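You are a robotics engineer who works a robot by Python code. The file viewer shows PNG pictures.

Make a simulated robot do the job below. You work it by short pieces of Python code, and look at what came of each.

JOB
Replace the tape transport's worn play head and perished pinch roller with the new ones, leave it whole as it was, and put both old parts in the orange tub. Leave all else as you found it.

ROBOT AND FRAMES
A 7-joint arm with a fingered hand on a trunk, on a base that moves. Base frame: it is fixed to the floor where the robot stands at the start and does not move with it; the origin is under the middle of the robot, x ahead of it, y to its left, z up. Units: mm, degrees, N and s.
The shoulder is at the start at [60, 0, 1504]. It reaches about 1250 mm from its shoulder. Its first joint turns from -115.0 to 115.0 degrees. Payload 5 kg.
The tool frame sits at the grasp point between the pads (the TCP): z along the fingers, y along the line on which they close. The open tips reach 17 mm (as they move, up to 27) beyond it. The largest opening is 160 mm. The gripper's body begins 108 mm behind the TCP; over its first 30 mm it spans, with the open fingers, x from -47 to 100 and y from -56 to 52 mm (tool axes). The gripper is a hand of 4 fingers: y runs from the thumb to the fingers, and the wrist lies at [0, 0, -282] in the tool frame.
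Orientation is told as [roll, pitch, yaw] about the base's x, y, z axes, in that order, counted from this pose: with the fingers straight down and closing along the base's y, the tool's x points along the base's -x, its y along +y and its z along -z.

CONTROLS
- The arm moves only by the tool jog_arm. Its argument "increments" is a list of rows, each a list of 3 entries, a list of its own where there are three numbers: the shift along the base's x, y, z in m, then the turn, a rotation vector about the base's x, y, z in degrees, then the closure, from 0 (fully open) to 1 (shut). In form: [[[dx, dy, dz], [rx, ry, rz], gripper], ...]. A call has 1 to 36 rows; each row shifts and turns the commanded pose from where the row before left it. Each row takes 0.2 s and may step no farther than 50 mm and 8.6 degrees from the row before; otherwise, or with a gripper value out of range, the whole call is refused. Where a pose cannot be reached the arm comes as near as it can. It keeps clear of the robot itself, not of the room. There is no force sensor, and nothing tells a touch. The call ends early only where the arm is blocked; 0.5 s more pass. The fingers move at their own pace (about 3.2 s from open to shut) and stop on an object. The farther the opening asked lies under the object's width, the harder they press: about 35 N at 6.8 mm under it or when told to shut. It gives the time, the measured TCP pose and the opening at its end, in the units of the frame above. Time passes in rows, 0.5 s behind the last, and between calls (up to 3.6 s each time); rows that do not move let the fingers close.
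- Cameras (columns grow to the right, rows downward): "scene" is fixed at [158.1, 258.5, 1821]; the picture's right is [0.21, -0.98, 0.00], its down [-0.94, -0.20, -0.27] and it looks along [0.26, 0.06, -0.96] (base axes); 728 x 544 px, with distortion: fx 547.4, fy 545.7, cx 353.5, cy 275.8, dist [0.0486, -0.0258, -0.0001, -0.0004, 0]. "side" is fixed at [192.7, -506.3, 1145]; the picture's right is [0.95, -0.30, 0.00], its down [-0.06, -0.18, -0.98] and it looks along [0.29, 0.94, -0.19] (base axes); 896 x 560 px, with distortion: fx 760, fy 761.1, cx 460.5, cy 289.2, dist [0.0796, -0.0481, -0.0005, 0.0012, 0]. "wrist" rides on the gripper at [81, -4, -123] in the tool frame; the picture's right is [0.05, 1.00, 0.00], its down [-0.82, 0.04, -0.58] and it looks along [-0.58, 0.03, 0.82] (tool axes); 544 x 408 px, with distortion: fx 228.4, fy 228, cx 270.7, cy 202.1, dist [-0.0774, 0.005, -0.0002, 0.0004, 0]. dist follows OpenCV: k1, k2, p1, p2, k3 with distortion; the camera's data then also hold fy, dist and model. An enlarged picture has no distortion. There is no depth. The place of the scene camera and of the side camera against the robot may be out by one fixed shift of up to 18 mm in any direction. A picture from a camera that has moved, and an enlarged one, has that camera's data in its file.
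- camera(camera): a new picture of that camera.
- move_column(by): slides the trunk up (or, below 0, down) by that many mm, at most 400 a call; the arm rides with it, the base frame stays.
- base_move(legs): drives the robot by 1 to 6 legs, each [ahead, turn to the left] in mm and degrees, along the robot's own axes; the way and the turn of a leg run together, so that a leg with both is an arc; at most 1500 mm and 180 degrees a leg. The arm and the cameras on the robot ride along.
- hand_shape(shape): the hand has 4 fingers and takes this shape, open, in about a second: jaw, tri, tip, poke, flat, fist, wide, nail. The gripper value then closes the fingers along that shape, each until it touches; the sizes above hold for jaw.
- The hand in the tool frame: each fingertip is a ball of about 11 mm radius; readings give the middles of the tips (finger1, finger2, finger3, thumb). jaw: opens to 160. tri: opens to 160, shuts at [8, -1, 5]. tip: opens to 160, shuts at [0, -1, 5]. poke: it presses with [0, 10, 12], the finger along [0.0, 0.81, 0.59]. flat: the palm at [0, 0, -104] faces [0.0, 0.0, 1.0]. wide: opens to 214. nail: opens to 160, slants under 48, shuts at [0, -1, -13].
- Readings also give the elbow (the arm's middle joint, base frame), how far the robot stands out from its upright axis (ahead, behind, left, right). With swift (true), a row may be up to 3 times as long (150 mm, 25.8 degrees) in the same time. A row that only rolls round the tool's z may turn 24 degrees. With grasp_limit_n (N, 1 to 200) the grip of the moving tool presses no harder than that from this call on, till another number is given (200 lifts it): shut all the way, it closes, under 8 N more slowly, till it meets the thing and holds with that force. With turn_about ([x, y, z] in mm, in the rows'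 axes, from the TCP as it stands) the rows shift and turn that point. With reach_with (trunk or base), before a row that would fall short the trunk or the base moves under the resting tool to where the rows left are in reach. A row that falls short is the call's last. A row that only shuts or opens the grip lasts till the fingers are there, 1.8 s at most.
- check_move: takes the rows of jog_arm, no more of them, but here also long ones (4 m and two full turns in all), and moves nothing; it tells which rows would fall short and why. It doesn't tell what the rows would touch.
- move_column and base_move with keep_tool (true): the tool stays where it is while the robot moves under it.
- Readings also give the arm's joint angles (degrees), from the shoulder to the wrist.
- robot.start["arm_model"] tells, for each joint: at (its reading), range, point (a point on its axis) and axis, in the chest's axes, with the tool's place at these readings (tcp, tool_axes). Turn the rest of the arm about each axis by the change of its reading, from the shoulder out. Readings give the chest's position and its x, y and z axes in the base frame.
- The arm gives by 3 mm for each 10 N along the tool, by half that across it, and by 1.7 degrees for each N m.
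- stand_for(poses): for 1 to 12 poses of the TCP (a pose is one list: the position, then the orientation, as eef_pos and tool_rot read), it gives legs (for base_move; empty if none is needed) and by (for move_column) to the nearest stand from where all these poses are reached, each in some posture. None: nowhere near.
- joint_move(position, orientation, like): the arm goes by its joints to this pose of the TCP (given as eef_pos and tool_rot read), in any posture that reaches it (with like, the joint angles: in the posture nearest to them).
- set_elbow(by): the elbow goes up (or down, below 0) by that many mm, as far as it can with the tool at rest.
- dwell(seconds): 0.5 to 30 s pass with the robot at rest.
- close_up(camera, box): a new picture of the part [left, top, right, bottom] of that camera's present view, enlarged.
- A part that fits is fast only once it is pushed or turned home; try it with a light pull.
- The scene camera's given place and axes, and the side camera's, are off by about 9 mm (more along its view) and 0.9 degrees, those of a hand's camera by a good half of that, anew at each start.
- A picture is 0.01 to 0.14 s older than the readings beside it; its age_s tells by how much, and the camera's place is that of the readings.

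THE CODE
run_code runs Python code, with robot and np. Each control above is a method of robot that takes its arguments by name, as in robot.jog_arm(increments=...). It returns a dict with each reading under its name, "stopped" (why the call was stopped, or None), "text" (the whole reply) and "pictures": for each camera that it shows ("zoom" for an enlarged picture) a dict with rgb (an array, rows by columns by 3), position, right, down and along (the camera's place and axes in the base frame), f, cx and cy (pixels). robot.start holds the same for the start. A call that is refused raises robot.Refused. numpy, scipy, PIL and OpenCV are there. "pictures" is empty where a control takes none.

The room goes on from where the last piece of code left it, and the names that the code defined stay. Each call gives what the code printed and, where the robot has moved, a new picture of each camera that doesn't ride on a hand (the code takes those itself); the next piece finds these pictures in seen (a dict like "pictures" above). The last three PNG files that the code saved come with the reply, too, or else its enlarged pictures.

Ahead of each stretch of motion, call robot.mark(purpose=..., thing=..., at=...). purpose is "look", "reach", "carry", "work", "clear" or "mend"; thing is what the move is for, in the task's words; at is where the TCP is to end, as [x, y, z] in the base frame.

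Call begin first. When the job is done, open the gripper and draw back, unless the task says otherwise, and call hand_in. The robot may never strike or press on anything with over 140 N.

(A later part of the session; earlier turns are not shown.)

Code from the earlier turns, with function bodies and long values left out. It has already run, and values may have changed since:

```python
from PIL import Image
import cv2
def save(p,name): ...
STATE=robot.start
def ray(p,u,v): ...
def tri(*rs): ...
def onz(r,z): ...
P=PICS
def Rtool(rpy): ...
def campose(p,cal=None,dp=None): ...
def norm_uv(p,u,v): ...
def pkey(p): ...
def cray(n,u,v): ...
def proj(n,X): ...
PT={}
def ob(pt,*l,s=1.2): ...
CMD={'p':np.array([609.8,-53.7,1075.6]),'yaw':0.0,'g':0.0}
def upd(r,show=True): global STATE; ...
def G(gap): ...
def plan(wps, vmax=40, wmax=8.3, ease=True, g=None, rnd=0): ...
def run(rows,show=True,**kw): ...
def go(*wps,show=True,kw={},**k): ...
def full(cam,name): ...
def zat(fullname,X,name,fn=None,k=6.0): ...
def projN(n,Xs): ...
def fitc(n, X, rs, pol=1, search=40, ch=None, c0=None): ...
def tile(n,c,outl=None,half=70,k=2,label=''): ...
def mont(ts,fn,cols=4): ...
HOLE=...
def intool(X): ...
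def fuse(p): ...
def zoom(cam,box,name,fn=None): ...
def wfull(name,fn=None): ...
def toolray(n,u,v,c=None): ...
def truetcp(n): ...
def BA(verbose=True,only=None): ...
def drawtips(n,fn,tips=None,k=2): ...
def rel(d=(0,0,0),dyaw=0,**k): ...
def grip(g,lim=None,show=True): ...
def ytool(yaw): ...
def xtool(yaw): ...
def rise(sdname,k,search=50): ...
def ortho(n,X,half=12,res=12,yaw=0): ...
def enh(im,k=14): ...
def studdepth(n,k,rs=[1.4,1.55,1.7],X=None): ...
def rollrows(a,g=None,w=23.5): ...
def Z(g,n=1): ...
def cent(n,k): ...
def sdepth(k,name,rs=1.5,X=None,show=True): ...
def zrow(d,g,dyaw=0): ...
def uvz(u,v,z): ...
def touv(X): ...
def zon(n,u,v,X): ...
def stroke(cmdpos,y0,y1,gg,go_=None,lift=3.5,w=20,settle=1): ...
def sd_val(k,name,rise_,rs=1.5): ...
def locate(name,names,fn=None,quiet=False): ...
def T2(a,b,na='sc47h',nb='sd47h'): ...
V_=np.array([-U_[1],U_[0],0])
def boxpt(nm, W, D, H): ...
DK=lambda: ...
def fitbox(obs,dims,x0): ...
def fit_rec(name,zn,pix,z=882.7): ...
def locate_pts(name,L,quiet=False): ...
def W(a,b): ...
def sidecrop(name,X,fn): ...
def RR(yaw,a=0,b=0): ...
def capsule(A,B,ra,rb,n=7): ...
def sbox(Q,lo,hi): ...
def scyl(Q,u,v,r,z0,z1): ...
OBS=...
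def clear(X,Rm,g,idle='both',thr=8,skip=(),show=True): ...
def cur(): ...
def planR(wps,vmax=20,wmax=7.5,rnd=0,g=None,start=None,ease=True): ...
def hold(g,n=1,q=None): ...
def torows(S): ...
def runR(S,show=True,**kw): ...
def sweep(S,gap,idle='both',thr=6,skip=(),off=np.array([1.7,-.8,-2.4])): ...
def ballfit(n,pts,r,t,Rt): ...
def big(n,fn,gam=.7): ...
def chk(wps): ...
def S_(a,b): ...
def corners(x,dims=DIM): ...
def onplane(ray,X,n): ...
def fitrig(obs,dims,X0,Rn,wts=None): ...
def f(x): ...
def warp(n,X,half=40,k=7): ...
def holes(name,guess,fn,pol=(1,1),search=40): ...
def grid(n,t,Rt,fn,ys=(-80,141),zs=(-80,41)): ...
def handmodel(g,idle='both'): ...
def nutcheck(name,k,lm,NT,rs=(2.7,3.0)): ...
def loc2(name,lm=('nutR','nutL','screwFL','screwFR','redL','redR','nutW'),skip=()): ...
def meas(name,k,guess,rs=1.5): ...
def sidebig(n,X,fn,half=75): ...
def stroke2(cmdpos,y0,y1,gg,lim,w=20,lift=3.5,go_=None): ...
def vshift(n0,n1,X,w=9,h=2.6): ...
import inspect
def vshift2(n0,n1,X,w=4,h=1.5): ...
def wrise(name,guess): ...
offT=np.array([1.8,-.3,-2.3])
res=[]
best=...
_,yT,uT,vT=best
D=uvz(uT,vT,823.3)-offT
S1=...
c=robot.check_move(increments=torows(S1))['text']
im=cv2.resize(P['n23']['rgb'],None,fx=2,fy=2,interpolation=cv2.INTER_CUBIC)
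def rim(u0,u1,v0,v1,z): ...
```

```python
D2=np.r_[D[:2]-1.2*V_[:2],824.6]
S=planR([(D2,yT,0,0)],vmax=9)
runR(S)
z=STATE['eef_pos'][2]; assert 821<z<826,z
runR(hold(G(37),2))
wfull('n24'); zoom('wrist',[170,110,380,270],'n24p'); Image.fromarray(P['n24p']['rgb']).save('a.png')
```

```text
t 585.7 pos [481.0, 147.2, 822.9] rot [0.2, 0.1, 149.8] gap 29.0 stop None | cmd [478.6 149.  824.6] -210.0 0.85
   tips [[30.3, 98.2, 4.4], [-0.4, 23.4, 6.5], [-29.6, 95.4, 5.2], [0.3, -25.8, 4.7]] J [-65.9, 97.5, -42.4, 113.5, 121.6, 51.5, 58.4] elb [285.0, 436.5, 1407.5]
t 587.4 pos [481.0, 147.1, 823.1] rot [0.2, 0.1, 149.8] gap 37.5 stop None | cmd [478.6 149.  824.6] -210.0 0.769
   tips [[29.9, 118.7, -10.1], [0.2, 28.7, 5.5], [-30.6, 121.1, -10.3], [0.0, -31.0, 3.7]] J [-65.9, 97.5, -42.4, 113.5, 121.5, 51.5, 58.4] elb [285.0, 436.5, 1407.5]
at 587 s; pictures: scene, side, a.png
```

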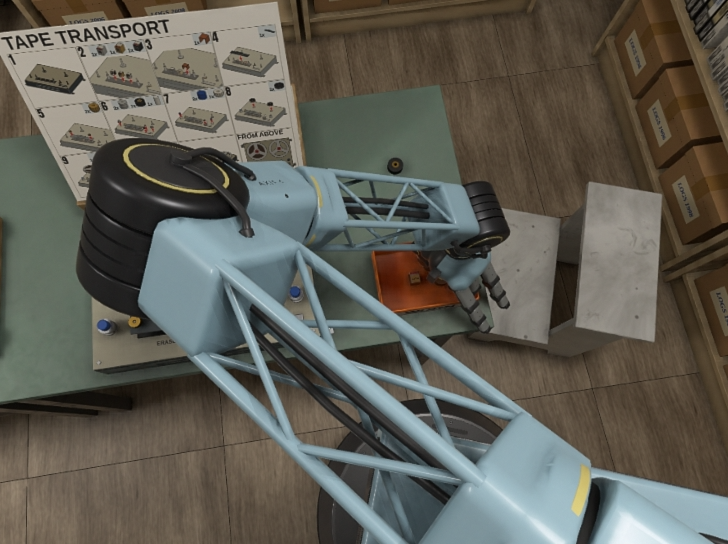

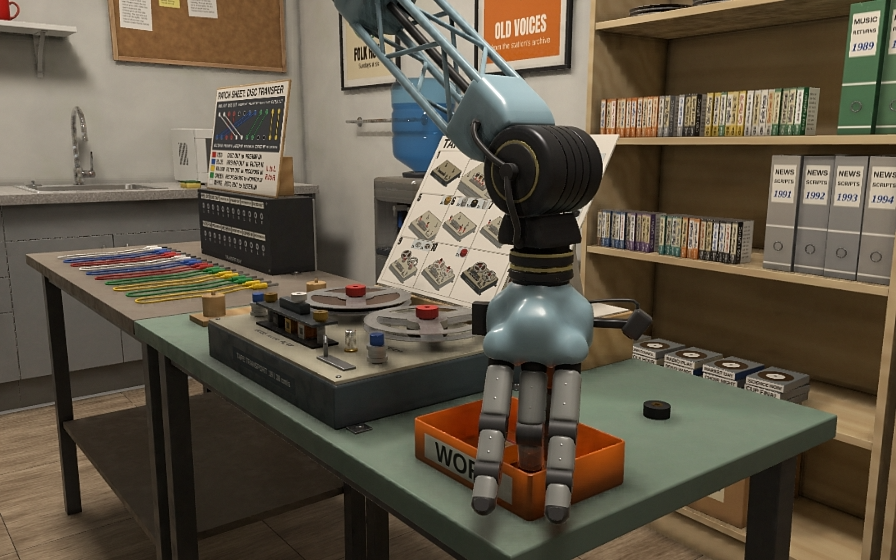

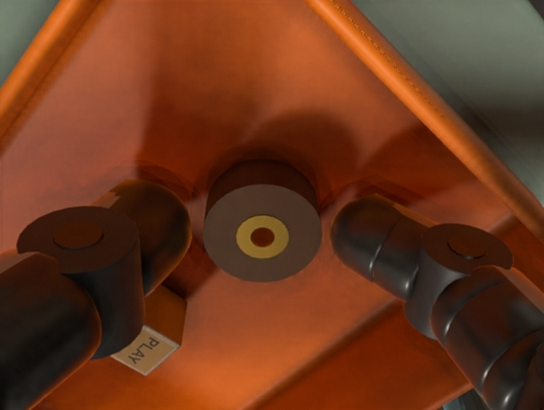

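```python
robot.mark(purpose='clear',thing='perished pinch roller',at=[float(round(x,1)) for x in np.r_[D2[:2],900]])
S=planR([(np.r_[D2[:2],880],yT,0,0),(np.r_[D2[:2]+25*V_[:2],905],yT-6,0,0)],vmax=16,rnd=12)
sweep(S,37,thr=4,skip=('table',),off=np.array([2.2,-1.5,-1.6]))
runR(S)
upd(robot.hand_shape(shape='nail')); CMD['g']=0.0
NR=PT['roller'].copy()
robot.mark(purpose='reach',thing='new pinch roller',at=[float(round(NR[0],1)),float(round(NR[1],1)),800.0])
gN=G(43)
S=planR([(np.r_[NR[:2]-[2,-1],895],-262,0,0),(np.r_[NR[:2]-[2,-1],850],-268,0,0)],vmax=24,wmax=6,rnd=25,g=gN)
c=robot.check_move(increments=torows(S))['text']; print(len(S),c[:60]); assert c.startswith('every')
runR(S,grasp_limit_n=20)
wfull('n25'); zat('n25',NR,'n25z'); full('side','n25S'); zat('n25S',NR,'n25Sz')
zoom('wrist',[170,90,380,250],'n25p'); Image.fromarray(np.hstack([P['n25p']['rgb'][:400],P['n25z']['rgb'][:400]])).save('a.png')
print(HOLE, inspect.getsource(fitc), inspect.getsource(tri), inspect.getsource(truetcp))
```

```text
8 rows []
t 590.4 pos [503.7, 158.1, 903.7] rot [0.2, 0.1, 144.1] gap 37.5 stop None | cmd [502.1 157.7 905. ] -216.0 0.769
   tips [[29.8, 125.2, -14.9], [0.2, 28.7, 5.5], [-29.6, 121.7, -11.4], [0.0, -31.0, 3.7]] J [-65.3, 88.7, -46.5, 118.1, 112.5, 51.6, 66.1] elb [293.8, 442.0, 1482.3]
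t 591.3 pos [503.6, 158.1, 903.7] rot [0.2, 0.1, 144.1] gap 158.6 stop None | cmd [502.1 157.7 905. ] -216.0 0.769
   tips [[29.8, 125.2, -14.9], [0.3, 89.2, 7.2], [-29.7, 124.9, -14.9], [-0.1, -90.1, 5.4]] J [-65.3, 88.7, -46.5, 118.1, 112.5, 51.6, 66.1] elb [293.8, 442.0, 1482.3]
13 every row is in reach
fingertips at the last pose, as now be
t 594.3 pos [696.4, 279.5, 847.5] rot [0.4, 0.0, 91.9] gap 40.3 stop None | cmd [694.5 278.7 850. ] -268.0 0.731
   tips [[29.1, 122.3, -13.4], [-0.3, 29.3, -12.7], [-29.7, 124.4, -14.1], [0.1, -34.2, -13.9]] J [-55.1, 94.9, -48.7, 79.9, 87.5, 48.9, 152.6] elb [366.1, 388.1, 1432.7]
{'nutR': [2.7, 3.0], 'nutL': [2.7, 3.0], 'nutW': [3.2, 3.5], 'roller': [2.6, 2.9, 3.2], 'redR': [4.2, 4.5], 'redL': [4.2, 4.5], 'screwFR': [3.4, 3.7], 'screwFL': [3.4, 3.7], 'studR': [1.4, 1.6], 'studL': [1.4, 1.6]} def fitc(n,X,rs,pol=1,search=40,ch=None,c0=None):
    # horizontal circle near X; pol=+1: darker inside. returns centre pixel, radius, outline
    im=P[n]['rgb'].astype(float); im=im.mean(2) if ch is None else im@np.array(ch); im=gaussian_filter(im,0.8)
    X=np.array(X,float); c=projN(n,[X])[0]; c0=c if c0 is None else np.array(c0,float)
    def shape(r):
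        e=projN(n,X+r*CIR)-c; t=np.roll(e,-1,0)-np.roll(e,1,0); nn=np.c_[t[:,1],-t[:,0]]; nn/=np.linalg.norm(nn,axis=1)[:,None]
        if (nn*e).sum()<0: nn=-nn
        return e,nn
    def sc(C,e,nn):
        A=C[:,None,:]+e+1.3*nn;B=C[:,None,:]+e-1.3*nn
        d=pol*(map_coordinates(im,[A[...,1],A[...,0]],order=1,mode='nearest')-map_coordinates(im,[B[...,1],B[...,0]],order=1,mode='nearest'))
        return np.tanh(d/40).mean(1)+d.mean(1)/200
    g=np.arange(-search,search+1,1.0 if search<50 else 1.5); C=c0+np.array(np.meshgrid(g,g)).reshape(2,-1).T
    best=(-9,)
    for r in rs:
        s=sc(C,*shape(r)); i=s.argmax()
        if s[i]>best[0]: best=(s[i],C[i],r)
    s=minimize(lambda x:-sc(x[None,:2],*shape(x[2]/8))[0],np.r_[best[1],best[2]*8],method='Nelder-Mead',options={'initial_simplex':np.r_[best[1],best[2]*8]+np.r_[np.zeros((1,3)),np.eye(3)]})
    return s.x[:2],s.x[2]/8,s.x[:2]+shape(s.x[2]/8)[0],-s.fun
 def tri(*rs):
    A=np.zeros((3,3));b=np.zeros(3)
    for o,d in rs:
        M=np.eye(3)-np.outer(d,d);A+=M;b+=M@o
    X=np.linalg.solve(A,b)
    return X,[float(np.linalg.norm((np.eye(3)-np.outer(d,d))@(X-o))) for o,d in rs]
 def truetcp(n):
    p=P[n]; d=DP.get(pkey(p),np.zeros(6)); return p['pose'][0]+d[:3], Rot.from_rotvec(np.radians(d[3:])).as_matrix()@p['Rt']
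at 594 s; pictures: scene, side, a.png
```

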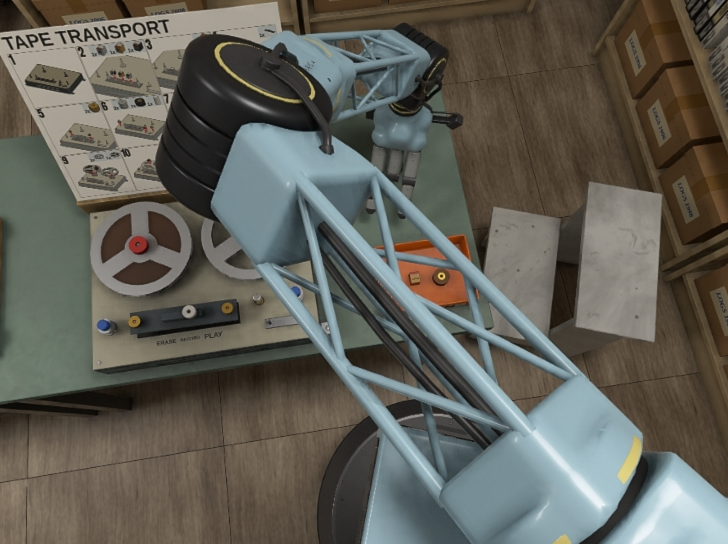

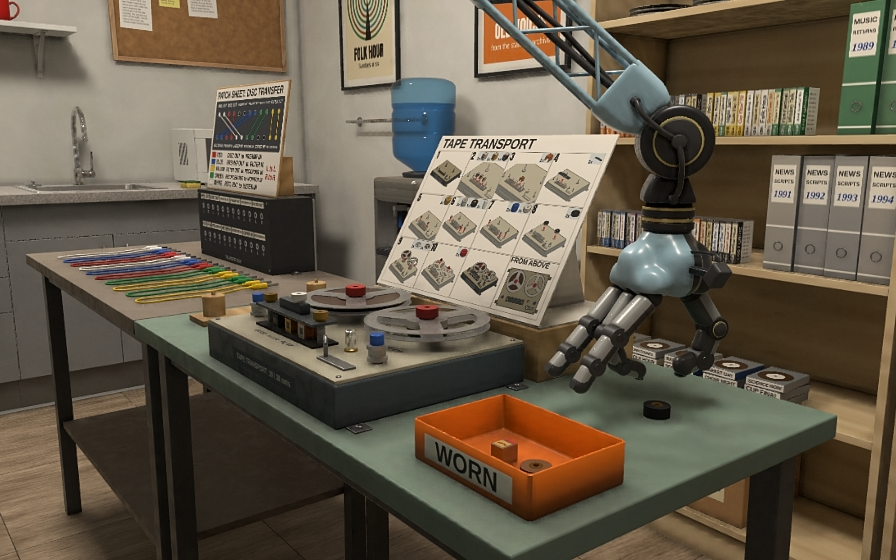

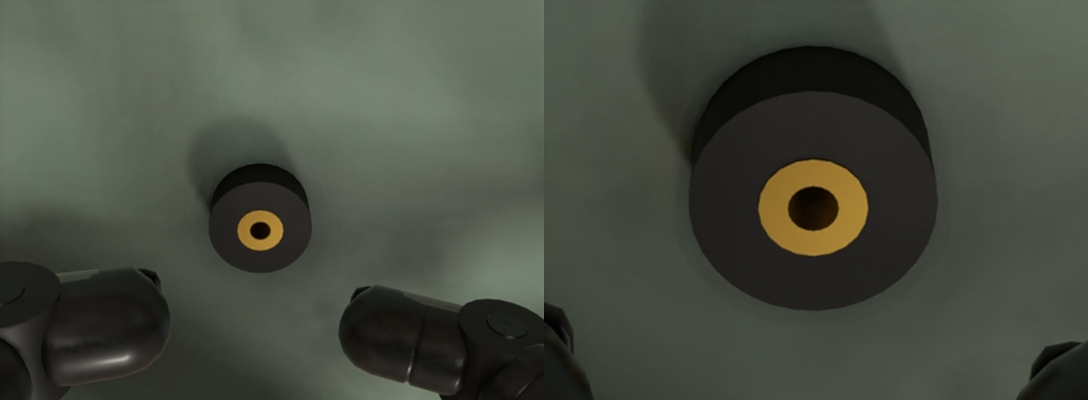

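```python
def inTool(n,X):
    t,R_=truetcp(n); return R_.T@(X-t)
c,r,o,s=fitc('n25z',NR,[6.8,7.0,7.2],pol=-1,search=40); c2,r2,o2,s2=fitc('n25z',NR,[3.1,3.3],search=40)
c3,r3,o3,s3=fitc('n25z',NR-[0,0,.5],[15.8,16,16.2],search=30)
print(r,s,r2,s2,r3,s3)
A=onz(cray('n25z',*c),NR[2]); print(A,inTool('n25z',A))
cs,rs_,os_,ss=fitc('n25Sz',NR,[6.8,7.0,7.2],pol=-1,search=40); print(rs_,ss)
print(tri(cray('n25z',*c),cray('n25Sz',*cs)))
# same measure on the old roller when gripped (known true height) for the radii
Xo=np.r_[PT['nutW'][:2],878.1]
cc,ro,oo,so=fitc('n19p',Xo,[6.8,7,7.2],pol=-1,search=20); print('old bush r',ro,so, onz(cray('n19p',*cc),878.1))
Image.fromarray(np.hstack([tile('n25z',c,np.r_[o,o2,o3]),tile('n25Sz',cs,os_)])).save('a.png')
```

```text
6.948781922475895 1.2425077274852547 3.212355015290143 1.308998659200225 16.104884014411077 0.32215509863600683
[696.86876034 278.03038028 813.96888322] [ 1.36309571  0.30389713 33.81171928]
6.929670023727262 0.800983525124581
(array([696.8602018 , 278.16222699, 813.7231334 ]), [0.007977348430648913, 0.007977348430862813])
old bush r 6.983360695458986 0.8953337518319925 [315.46496166 437.40247794 878.1       ]
at 594 s; pictures: a.png
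```

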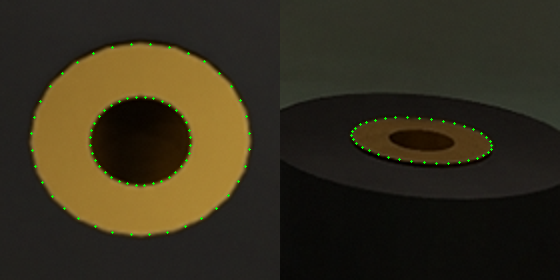

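```python
pN=CMD['p']+[-.9,-1.3,0]; pN[2]=802.3
S=planR([(pN,-268,0,0)],vmax=8)
runR(S)
sidecrop('n26c',NR-[0,0,5],'b.png')
wfull('n26'); zat('n26',NR,'n26z'); c,r,o,s=fitc('n26z',NR,[6.8,7.0,7.2],pol=-1,search=40); A=onz(cray('n26z',*c),813.7); print(r,s,A,inTool('n26z',A))
zoom('wrist',[170,120,380,280],'n26p'); Image.fromarray(P['n26p']['rgb']).save('a.png')
```

```text
t 596.4 pos [695.1, 276.3, 800.4] rot [0.3, -0.1, 91.9] gap 41.8 stop None | cmd [693.6 277.4 802.3] -268.0 0.731
   tips [[30.2, 124.8, -15.4], [0.6, 31.5, -12.3], [-30.0, 121.8, -14.0], [0.1, -34.2, -13.9]] J [-53.5, 98.9, -47.2, 75.5, 88.5, 46.8, 153.5] elb [371.2, 374.6, 1396.9]
6.951549734511042 1.399472467936537 [695.75863317 278.93422014 813.7       ] [ -2.65860127   0.00213574 -13.24033322]
at 596 s; pictures: scene, side, b.png, a.png
```

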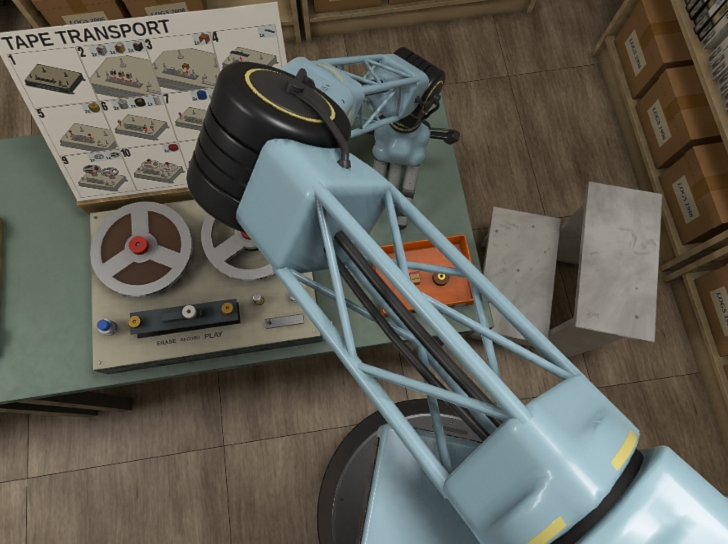

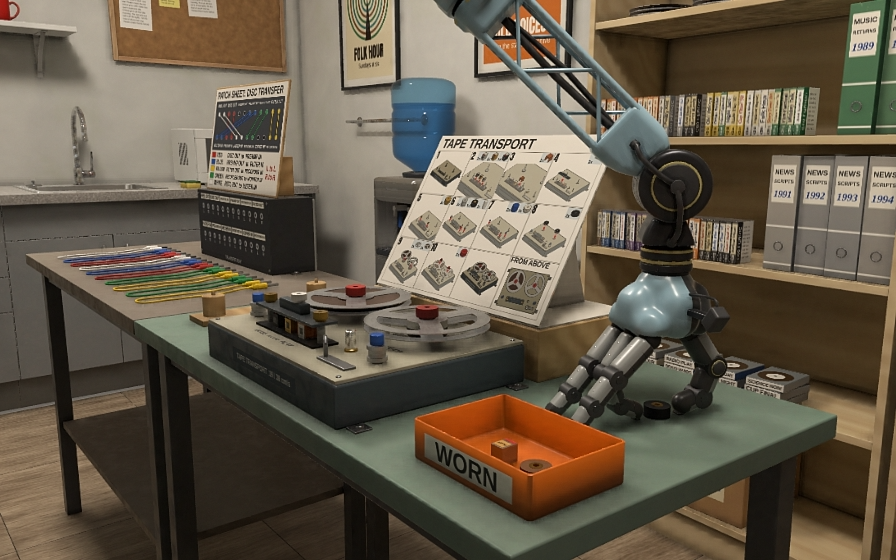

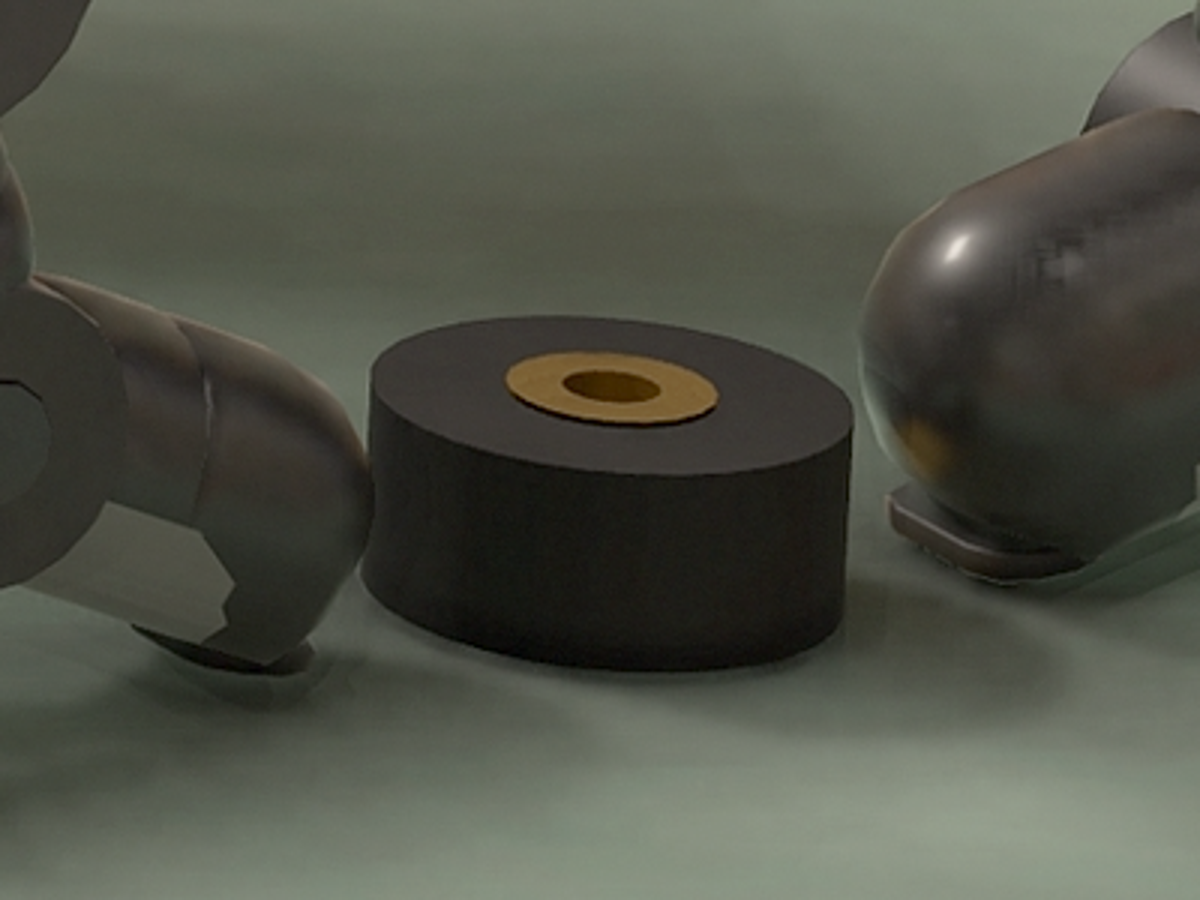

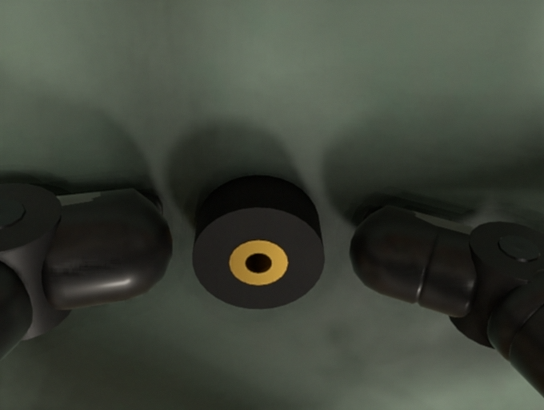

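```python
pN2=pN+[-.9,2.2,0]
runR([(np.r_[pN2,-268,0,0],gN)]+hold(gN,1,np.r_[pN2,-268,0,0])+hold(1.0,1,np.r_[pN2,-268,0,0]),grasp_limit_n=6)
sidecrop('n27c',NR-[0,0,5],'b.png')
wfull('n27'); zat('n27',NR,'n27z'); c,r,o,s=fitc('n27z',NR,[6.8,7.0,7.2],pol=-1,search=40); A=onz(cray('n27z',*c),813.7); print(r,s,A,inTool('n27z',A))
zoom('wrist',[170,120,380,280],'n27p'); Image.fromarray(P['n27p']['rgb']).save('a.png')
```

```text
t 598.4 pos [693.5, 278.1, 800.6] rot [0.9, -0.2, 92.0] gap 27.4 stop None | cmd [692.7 279.6 802.3] -268.0 1.0
   tips [[29.6, 113.9, -5.8], [-0.6, 22.7, -12.7], [-29.4, 114.3, -5.8], [0.5, -27.6, -13.9]] J [-53.5, 98.8, -47.2, 75.3, 87.9, 47.4, 154.0] elb [372.6, 372.0, 1399.0]
6.986067674323689 1.3889389563584498 [694.42109545 279.78188171 813.7       ] [ -1.68452599  -0.25227003 -12.51628496]
at 598 s; pictures: scene, side, b.png, a.png
```

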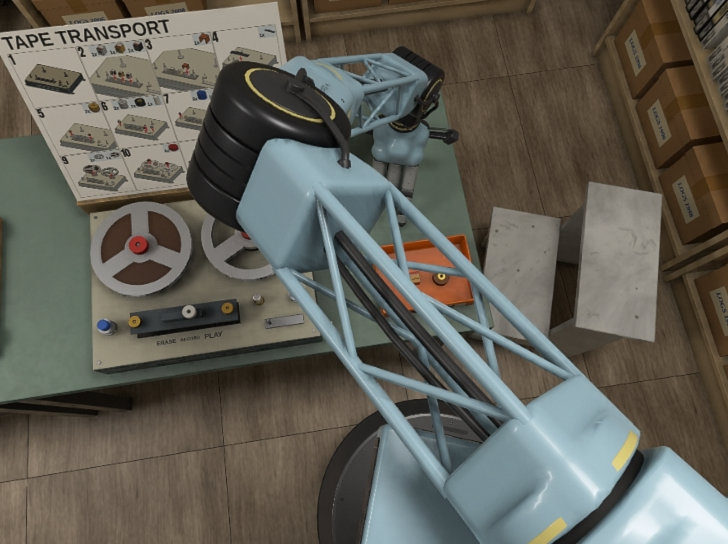

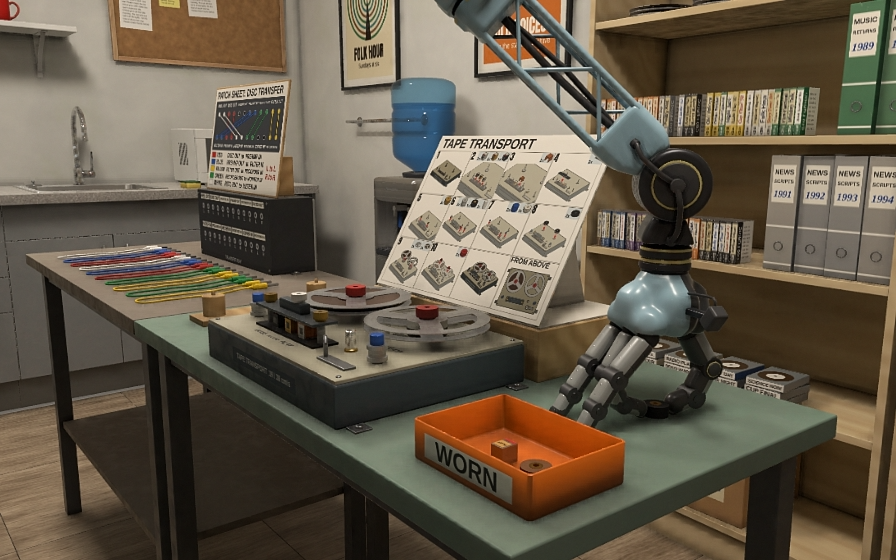

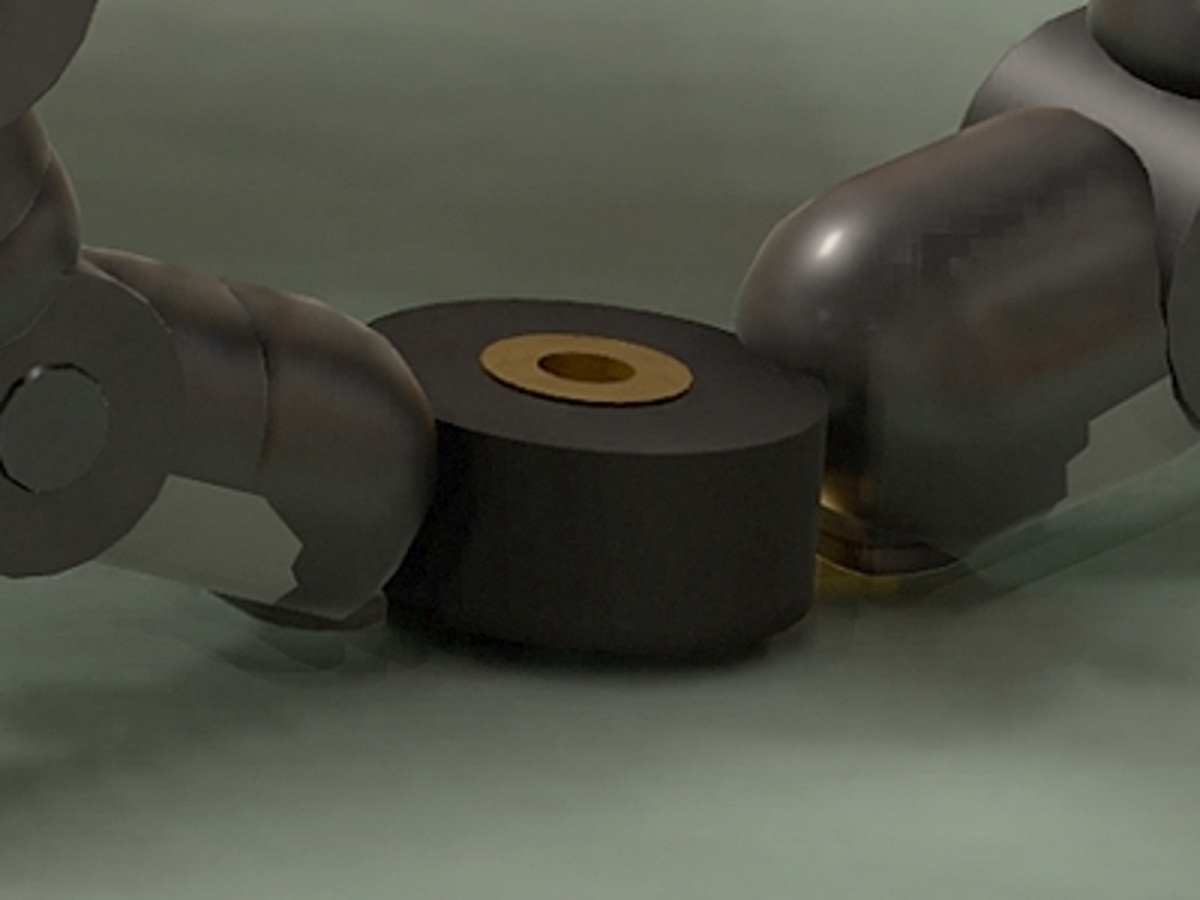

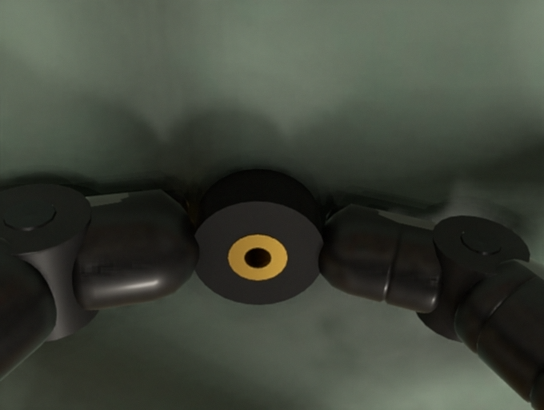

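```python
robot.mark(purpose='carry',thing='new pinch roller',at=[315.5,437.1,864.5])
S=[(np.r_[pN2+[0,0,dz],-268,0,0],1.0) for dz in (5,13,21,29,37)]
runR(S)
X=NR+[0,0,37]
sidecrop('n28c',X-[0,0,5],'b.png')
wfull('n28'); zat('n28',X,'n28z'); c,r,o,s=fitc('n28z',X,[6.8,7.0,7.2],pol=-1,search=50)
cs,rs_,os_,ss=fitc('n28cz',X,[6.8,7.0,7.2],pol=-1,search=40); A,e=tri(cray('n28z',*c),cray('n28cz',*cs)); print(r,s,rs_,ss,A,e,inTool('n28z',A))
zoom('wrist',[170,120,380,280],'n28p'); Image.fromarray(P['n28p']['rgb']).save('a.png')
```

```text
t 600.0 pos [693.9, 278.0, 838.6] rot [0.2, -0.1, 91.9] gap 27.3 stop None | cmd [692.7 279.6 839.3] -268.0 1.0
   tips [[29.6, 95.3, 5.3], [-0.6, 22.7, -12.7], [-30.4, 102.5, 2.0], [0.5, -27.6, -13.9]] J [-54.9, 95.2, -48.0, 79.9, 87.9, 48.0, 152.3] elb [367.8, 389.2, 1426.9]
6.996414068192211 1.4233700326265264 6.869930478708697 0.8946099777895844 [695.20160314 278.47184915 851.87124401] [0.31171475914182045, 0.3117147591419082] [ -0.4467145   -0.56762503 -13.42408632]
at 600 s; pictures: scene, side, b.png, a.png
```

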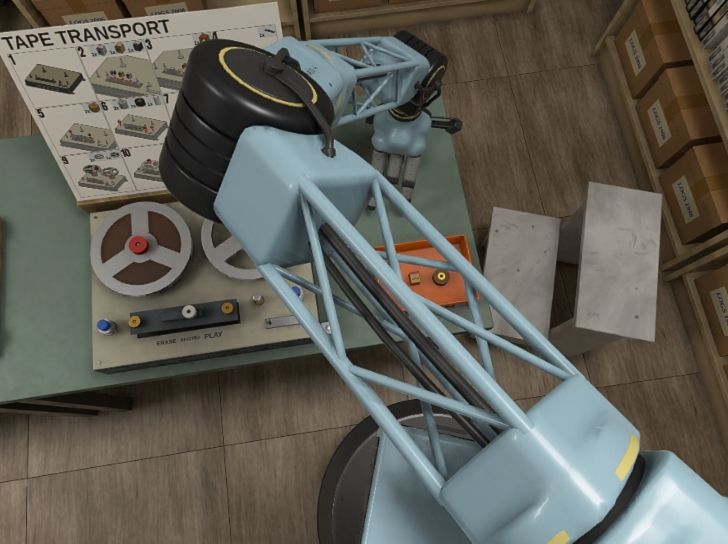

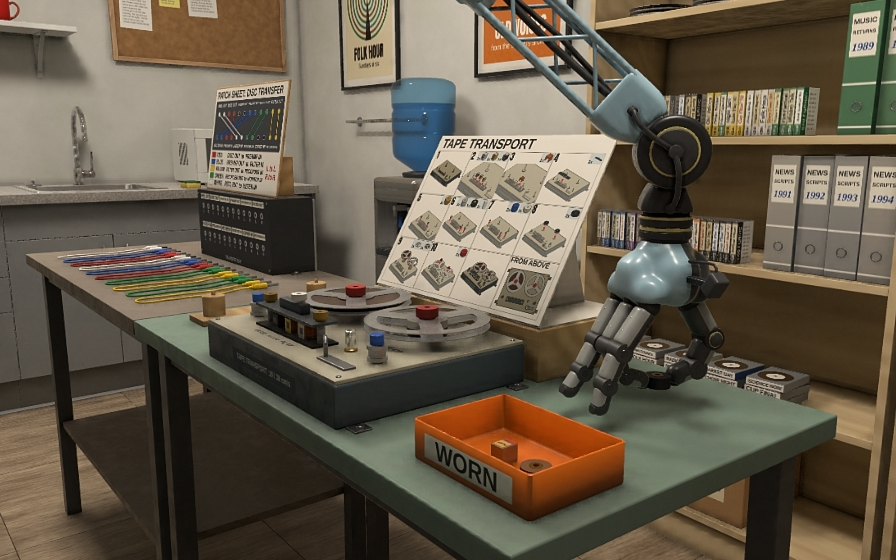

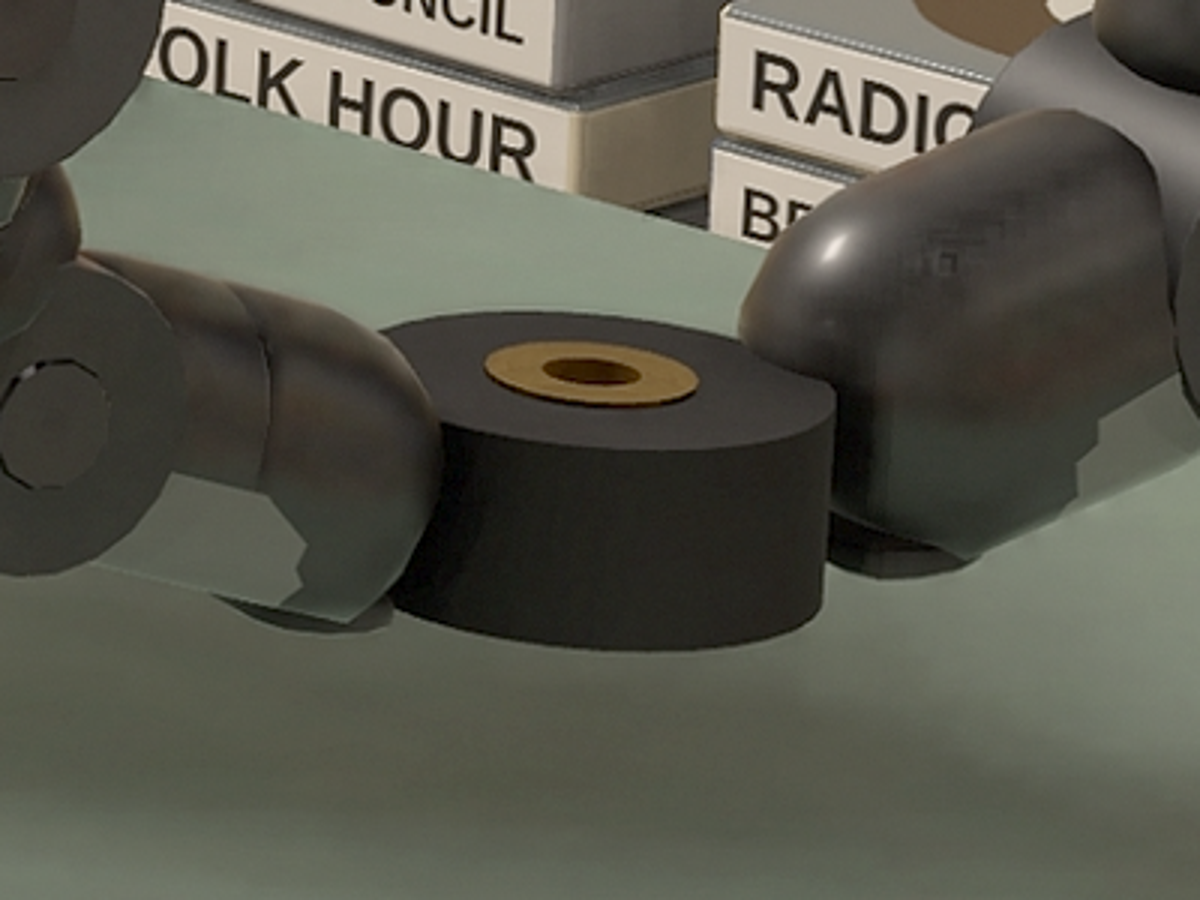

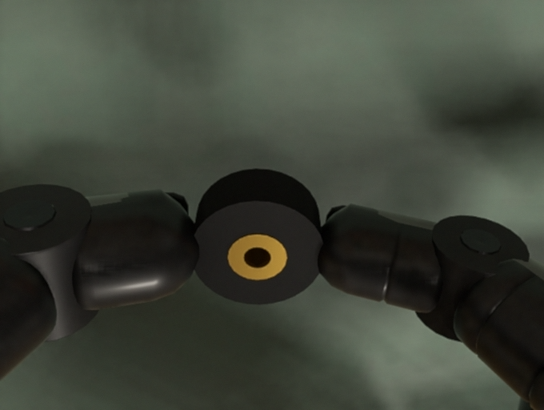

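```python
OBS.pop('roller',None)
hv=np.array([313.0,437.7,905.0])
S=planR([(np.r_[uvz(322,225,0)[:2],925],-268,0,0),(np.r_[uvz(240,90,0)[:2],960],-268,0,0),(np.r_[hv[:2],955],-268,0,0),(np.r_[hv[:2],930],-268,0,0)],vmax=28,rnd=30)
S+=planR([(hv,-268,0,0)],vmax=8,start=S[-1][0])
sweep(S,30,thr=22,skip=('studW',))
c=robot.check_move(increments=torows(S))['text']; print(len(S),c[:60]); assert c.startswith('every')
runR(S)
def rollmeas(n):
    t,Rt=loc2(n,skip=('nutW',))
    X=t+Rt@np.array([-.45,-.57,-13.4])
    zat(n,X,n+'z'); c,r,o,s=fitc(n+'z',X,[6.8,7.0,7.2],pol=-1,search=40)
    sidecrop(n+'c',(X+PT['nutW'])/2,'b.png')
    cs,rs_,os_,ss=fitc(n+'cz',X,[6.8,7.0,7.2],pol=-1,search=30); A,e=tri(cray(n+'z',*c),cray(n+'cz',*cs))
    print('bush top',A.round(2),'err',np.round(e,2),'r',round(r,2),round(rs_,2),'in tool',inTool(n+'z',A).round(2),'off post',(A-PT['nutW']).round(2))
    zoom('wrist',[170,120,380,280],n+'p'); Image.fromarray(P[n+'p']['rgb']).save('a.png')
    return A
A=rollmeas('n29')
```

```text
25 rows [((20.4, 24), ('thumb', 'blueR')), ((21.6, 24), ('thumb', 'capstan'))]
25 every row is in reach
fingertips at the last pose, as now be
t 605.3 pos [314.9, 436.8, 903.0] rot [0.1, 0.1, 91.9] gap 27.3 stop None | cmd [313.  437.7 905. ] -268.0 1.0
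   tips [[29.6, 95.3, 5.3], [-0.6, 22.7, -12.7], [-30.4, 102.5, 2.0], [0.5, -27.6, -13.9]] J [-92.0, 78.6, -34.4, 113.7, 104.3, 35.0, 155.4] elb [63.8, 495.9, 1568.5]
   used ['nutR', 'nutL', 'screwFL', 'screwFR', 'redL'] n29 true [315.13 436.71 902.67] uv [ 64.35 -28.4 ] true-cmd [ 2.13 -0.99 -2.33] res [ 0.1  0.7 -0.3 -0.9 -0.1  0.6  0.  -0.2  0.2 -0.4]
bush top [315.62 436.97 916.92] err [0.07 0.07] r 7.0 6.83 in tool [ -0.23  -0.46 -14.24] off post [ 0.14 -0.15 26.19]
at 605 s; pictures: scene, side, b.png, a.png
```

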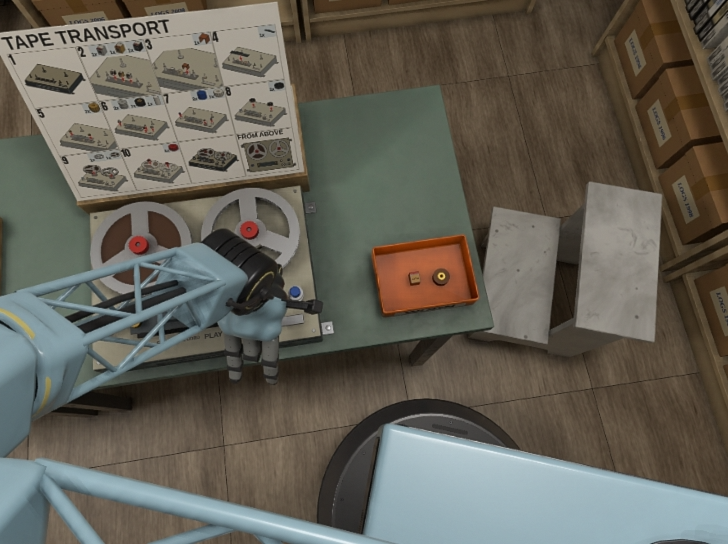

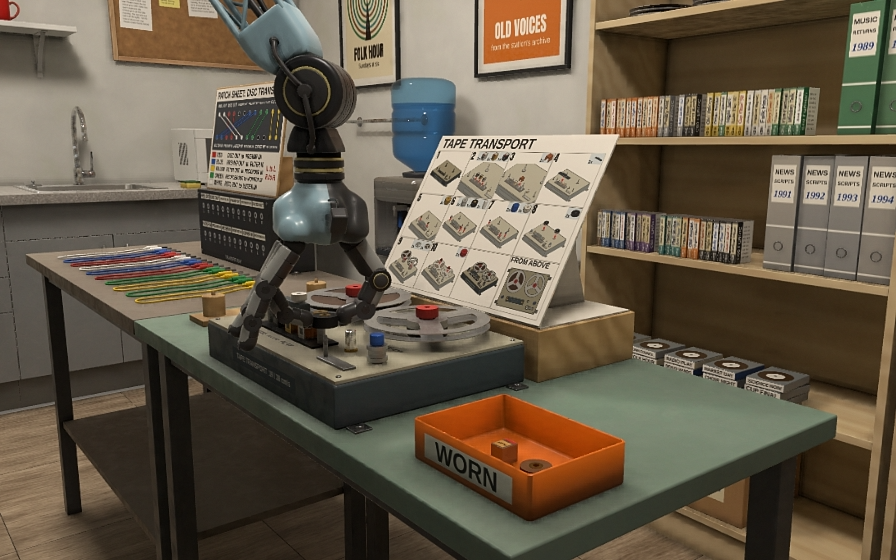

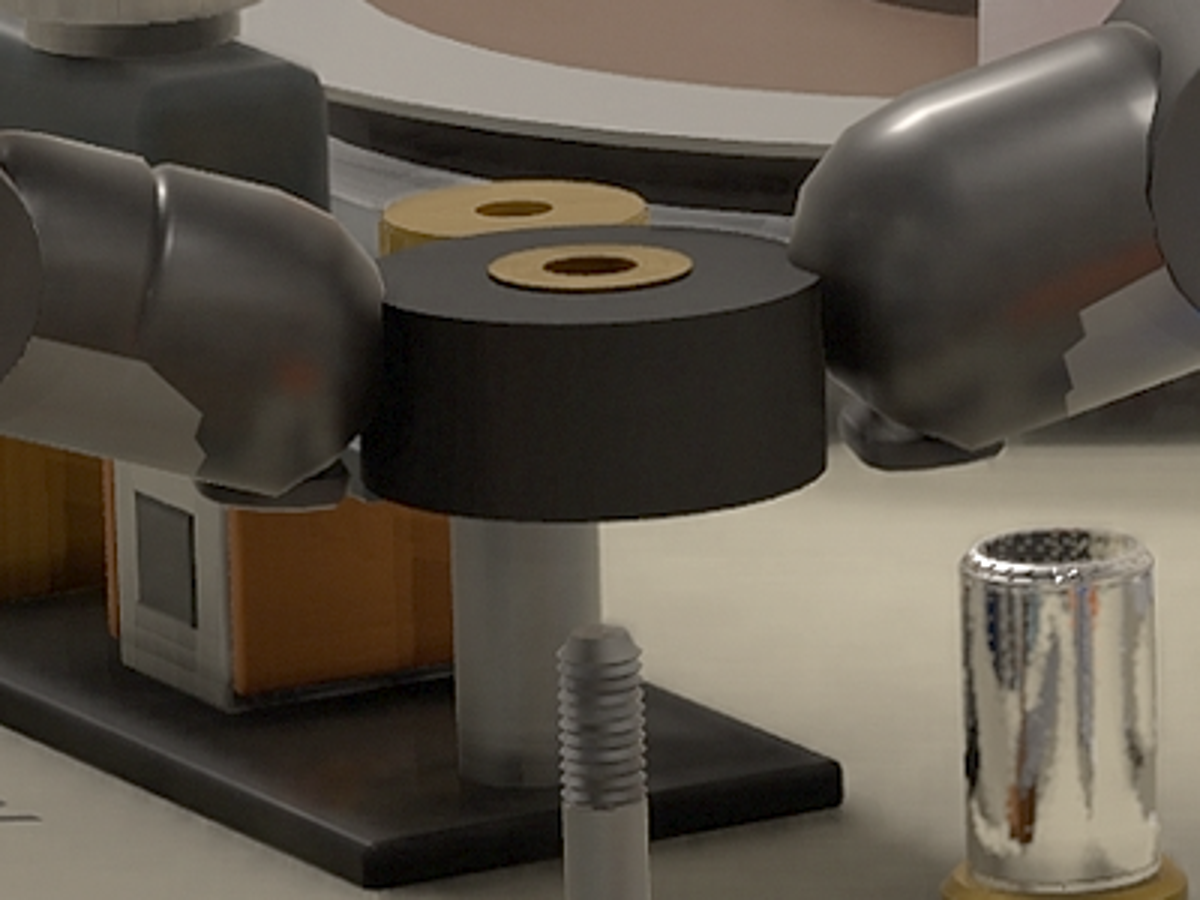

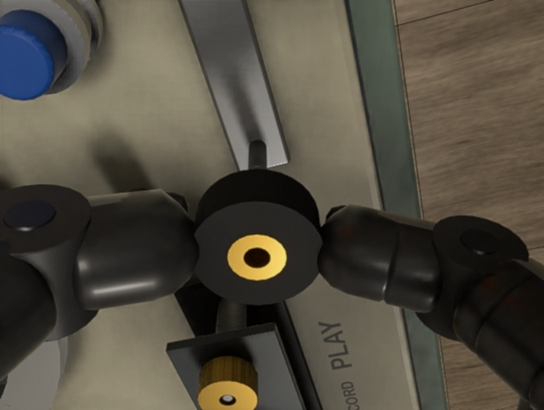

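```python
p=CMD['p'].copy()
runR([(np.r_[p+[-.3*k,.1*k,-dz],-268,0,0],1.0) for k,dz in ((.5,4),(1,7.5),(1,9.3))])
A=rollmeas('n30')
```

```text
t 606.2 pos [314.7, 436.1, 894.1] rot [0.1, 0.1, 91.8] gap 27.3 stop None | cmd [312.7 437.8 895.7] -268.0 1.0
   tips [[29.6, 95.3, 5.3], [-0.6, 22.7, -12.7], [-30.4, 102.5, 2.0], [0.5, -27.6, -13.9]] J [-91.6, 79.4, -33.8, 112.9, 104.9, 34.6, 155.0] elb [68.2, 495.9, 1561.5]
   used ['nutR', 'nutL', 'screwFL', 'screwFR', 'redL'] n30 true [315.49 436.87 893.79] uv [ 64.32 -28.01] true-cmd [ 2.79 -0.93 -1.91] res [ 0.   0.   0.  -0.7  0.1  1.  -0.2  0.   0.1 -0.1]
bush top [315.94 437.35 907.79] err [0.07 0.07] r 6.99 6.84 in tool [ -0.44  -0.44 -14.  ] off post [ 0.46  0.23 17.06]
at 606 s; pictures: scene, side, b.png, a.png
```

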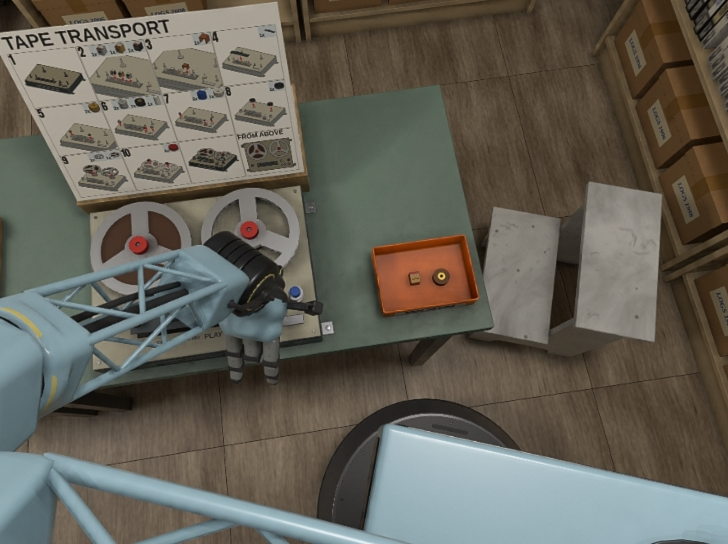

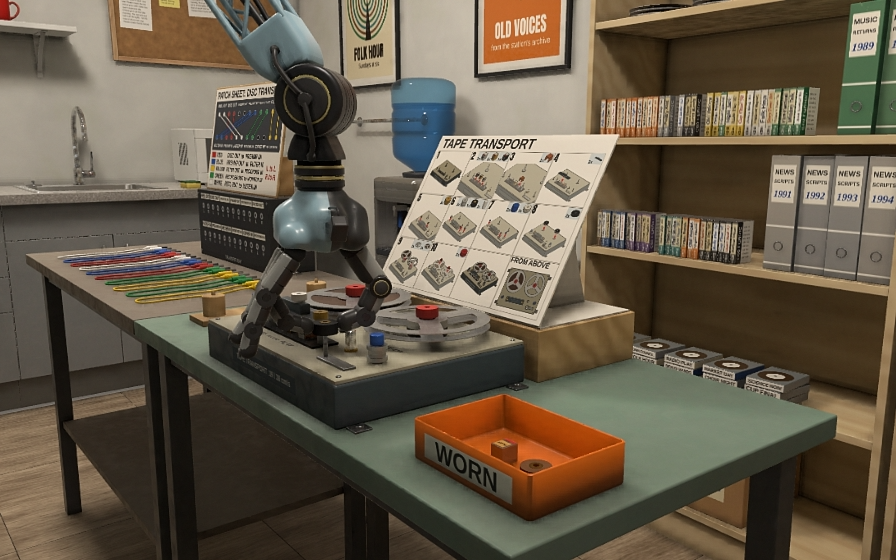

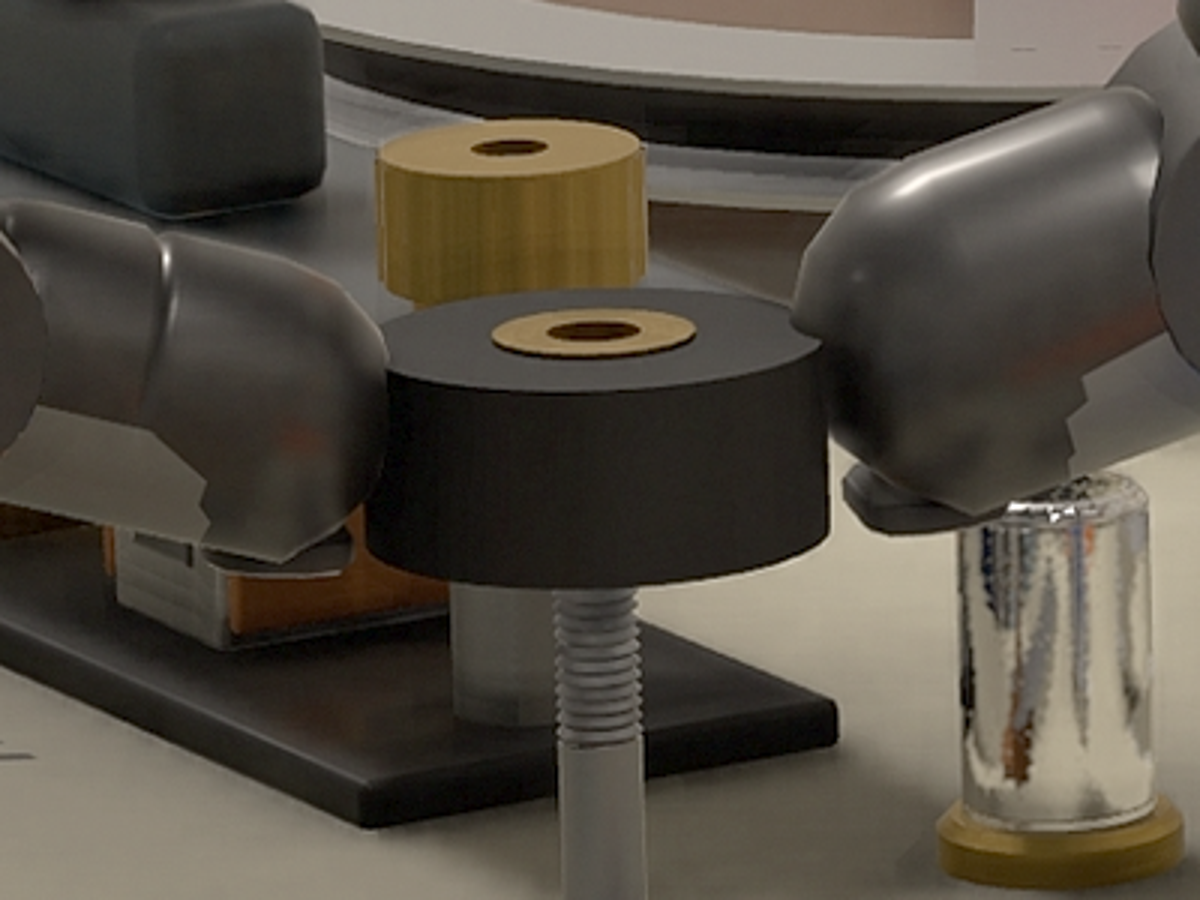

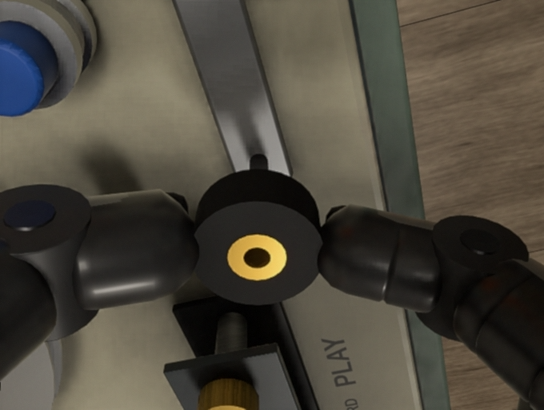

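```python
p=CMD['p'].copy()
runR([(np.r_[p+[-.5*k,-.15*k,-dz],-268,0,0],1.0) for k,dz in ((1,1.5),(1,3.5),(1,6),(1,9),(1.1,12),(1.2,15),(1.3,18))])
A=rollmeas('n31')
```

```text
t 608.0 pos [315.2, 435.4, 876.3] rot [0.2, 0.1, 92.0] gap 26.9 stop None | cmd [312.  437.6 877.7] -268.0 1.0
   tips [[29.6, 95.3, 5.3], [-0.6, 22.7, -12.7], [-30.4, 102.5, 2.0], [0.5, -27.6, -13.9]] J [-91.2, 81.5, -33.1, 111.2, 106.4, 34.4, 154.4] elb [70.7, 498.8, 1544.3]
   used ['nutR', 'nutL', 'screwFL', 'screwFR', 'redR'] n31 true [315.17 436.62 875.07] uv [ 64.45 -28.4 ] true-cmd [ 3.12 -0.99 -2.63] res [ 0.   0.1 -0.6 -0.8 -0.   0.6  0.2  0.1 -0.   0.1]
bush top [315.67 437.08 889.08] err [0.04 0.04] r 7.0 6.89 in tool [ -0.41  -0.48 -14.01] off post [ 0.19 -0.04 -1.65]
at 608 s; pictures: scene, side, b.png, a.png
```

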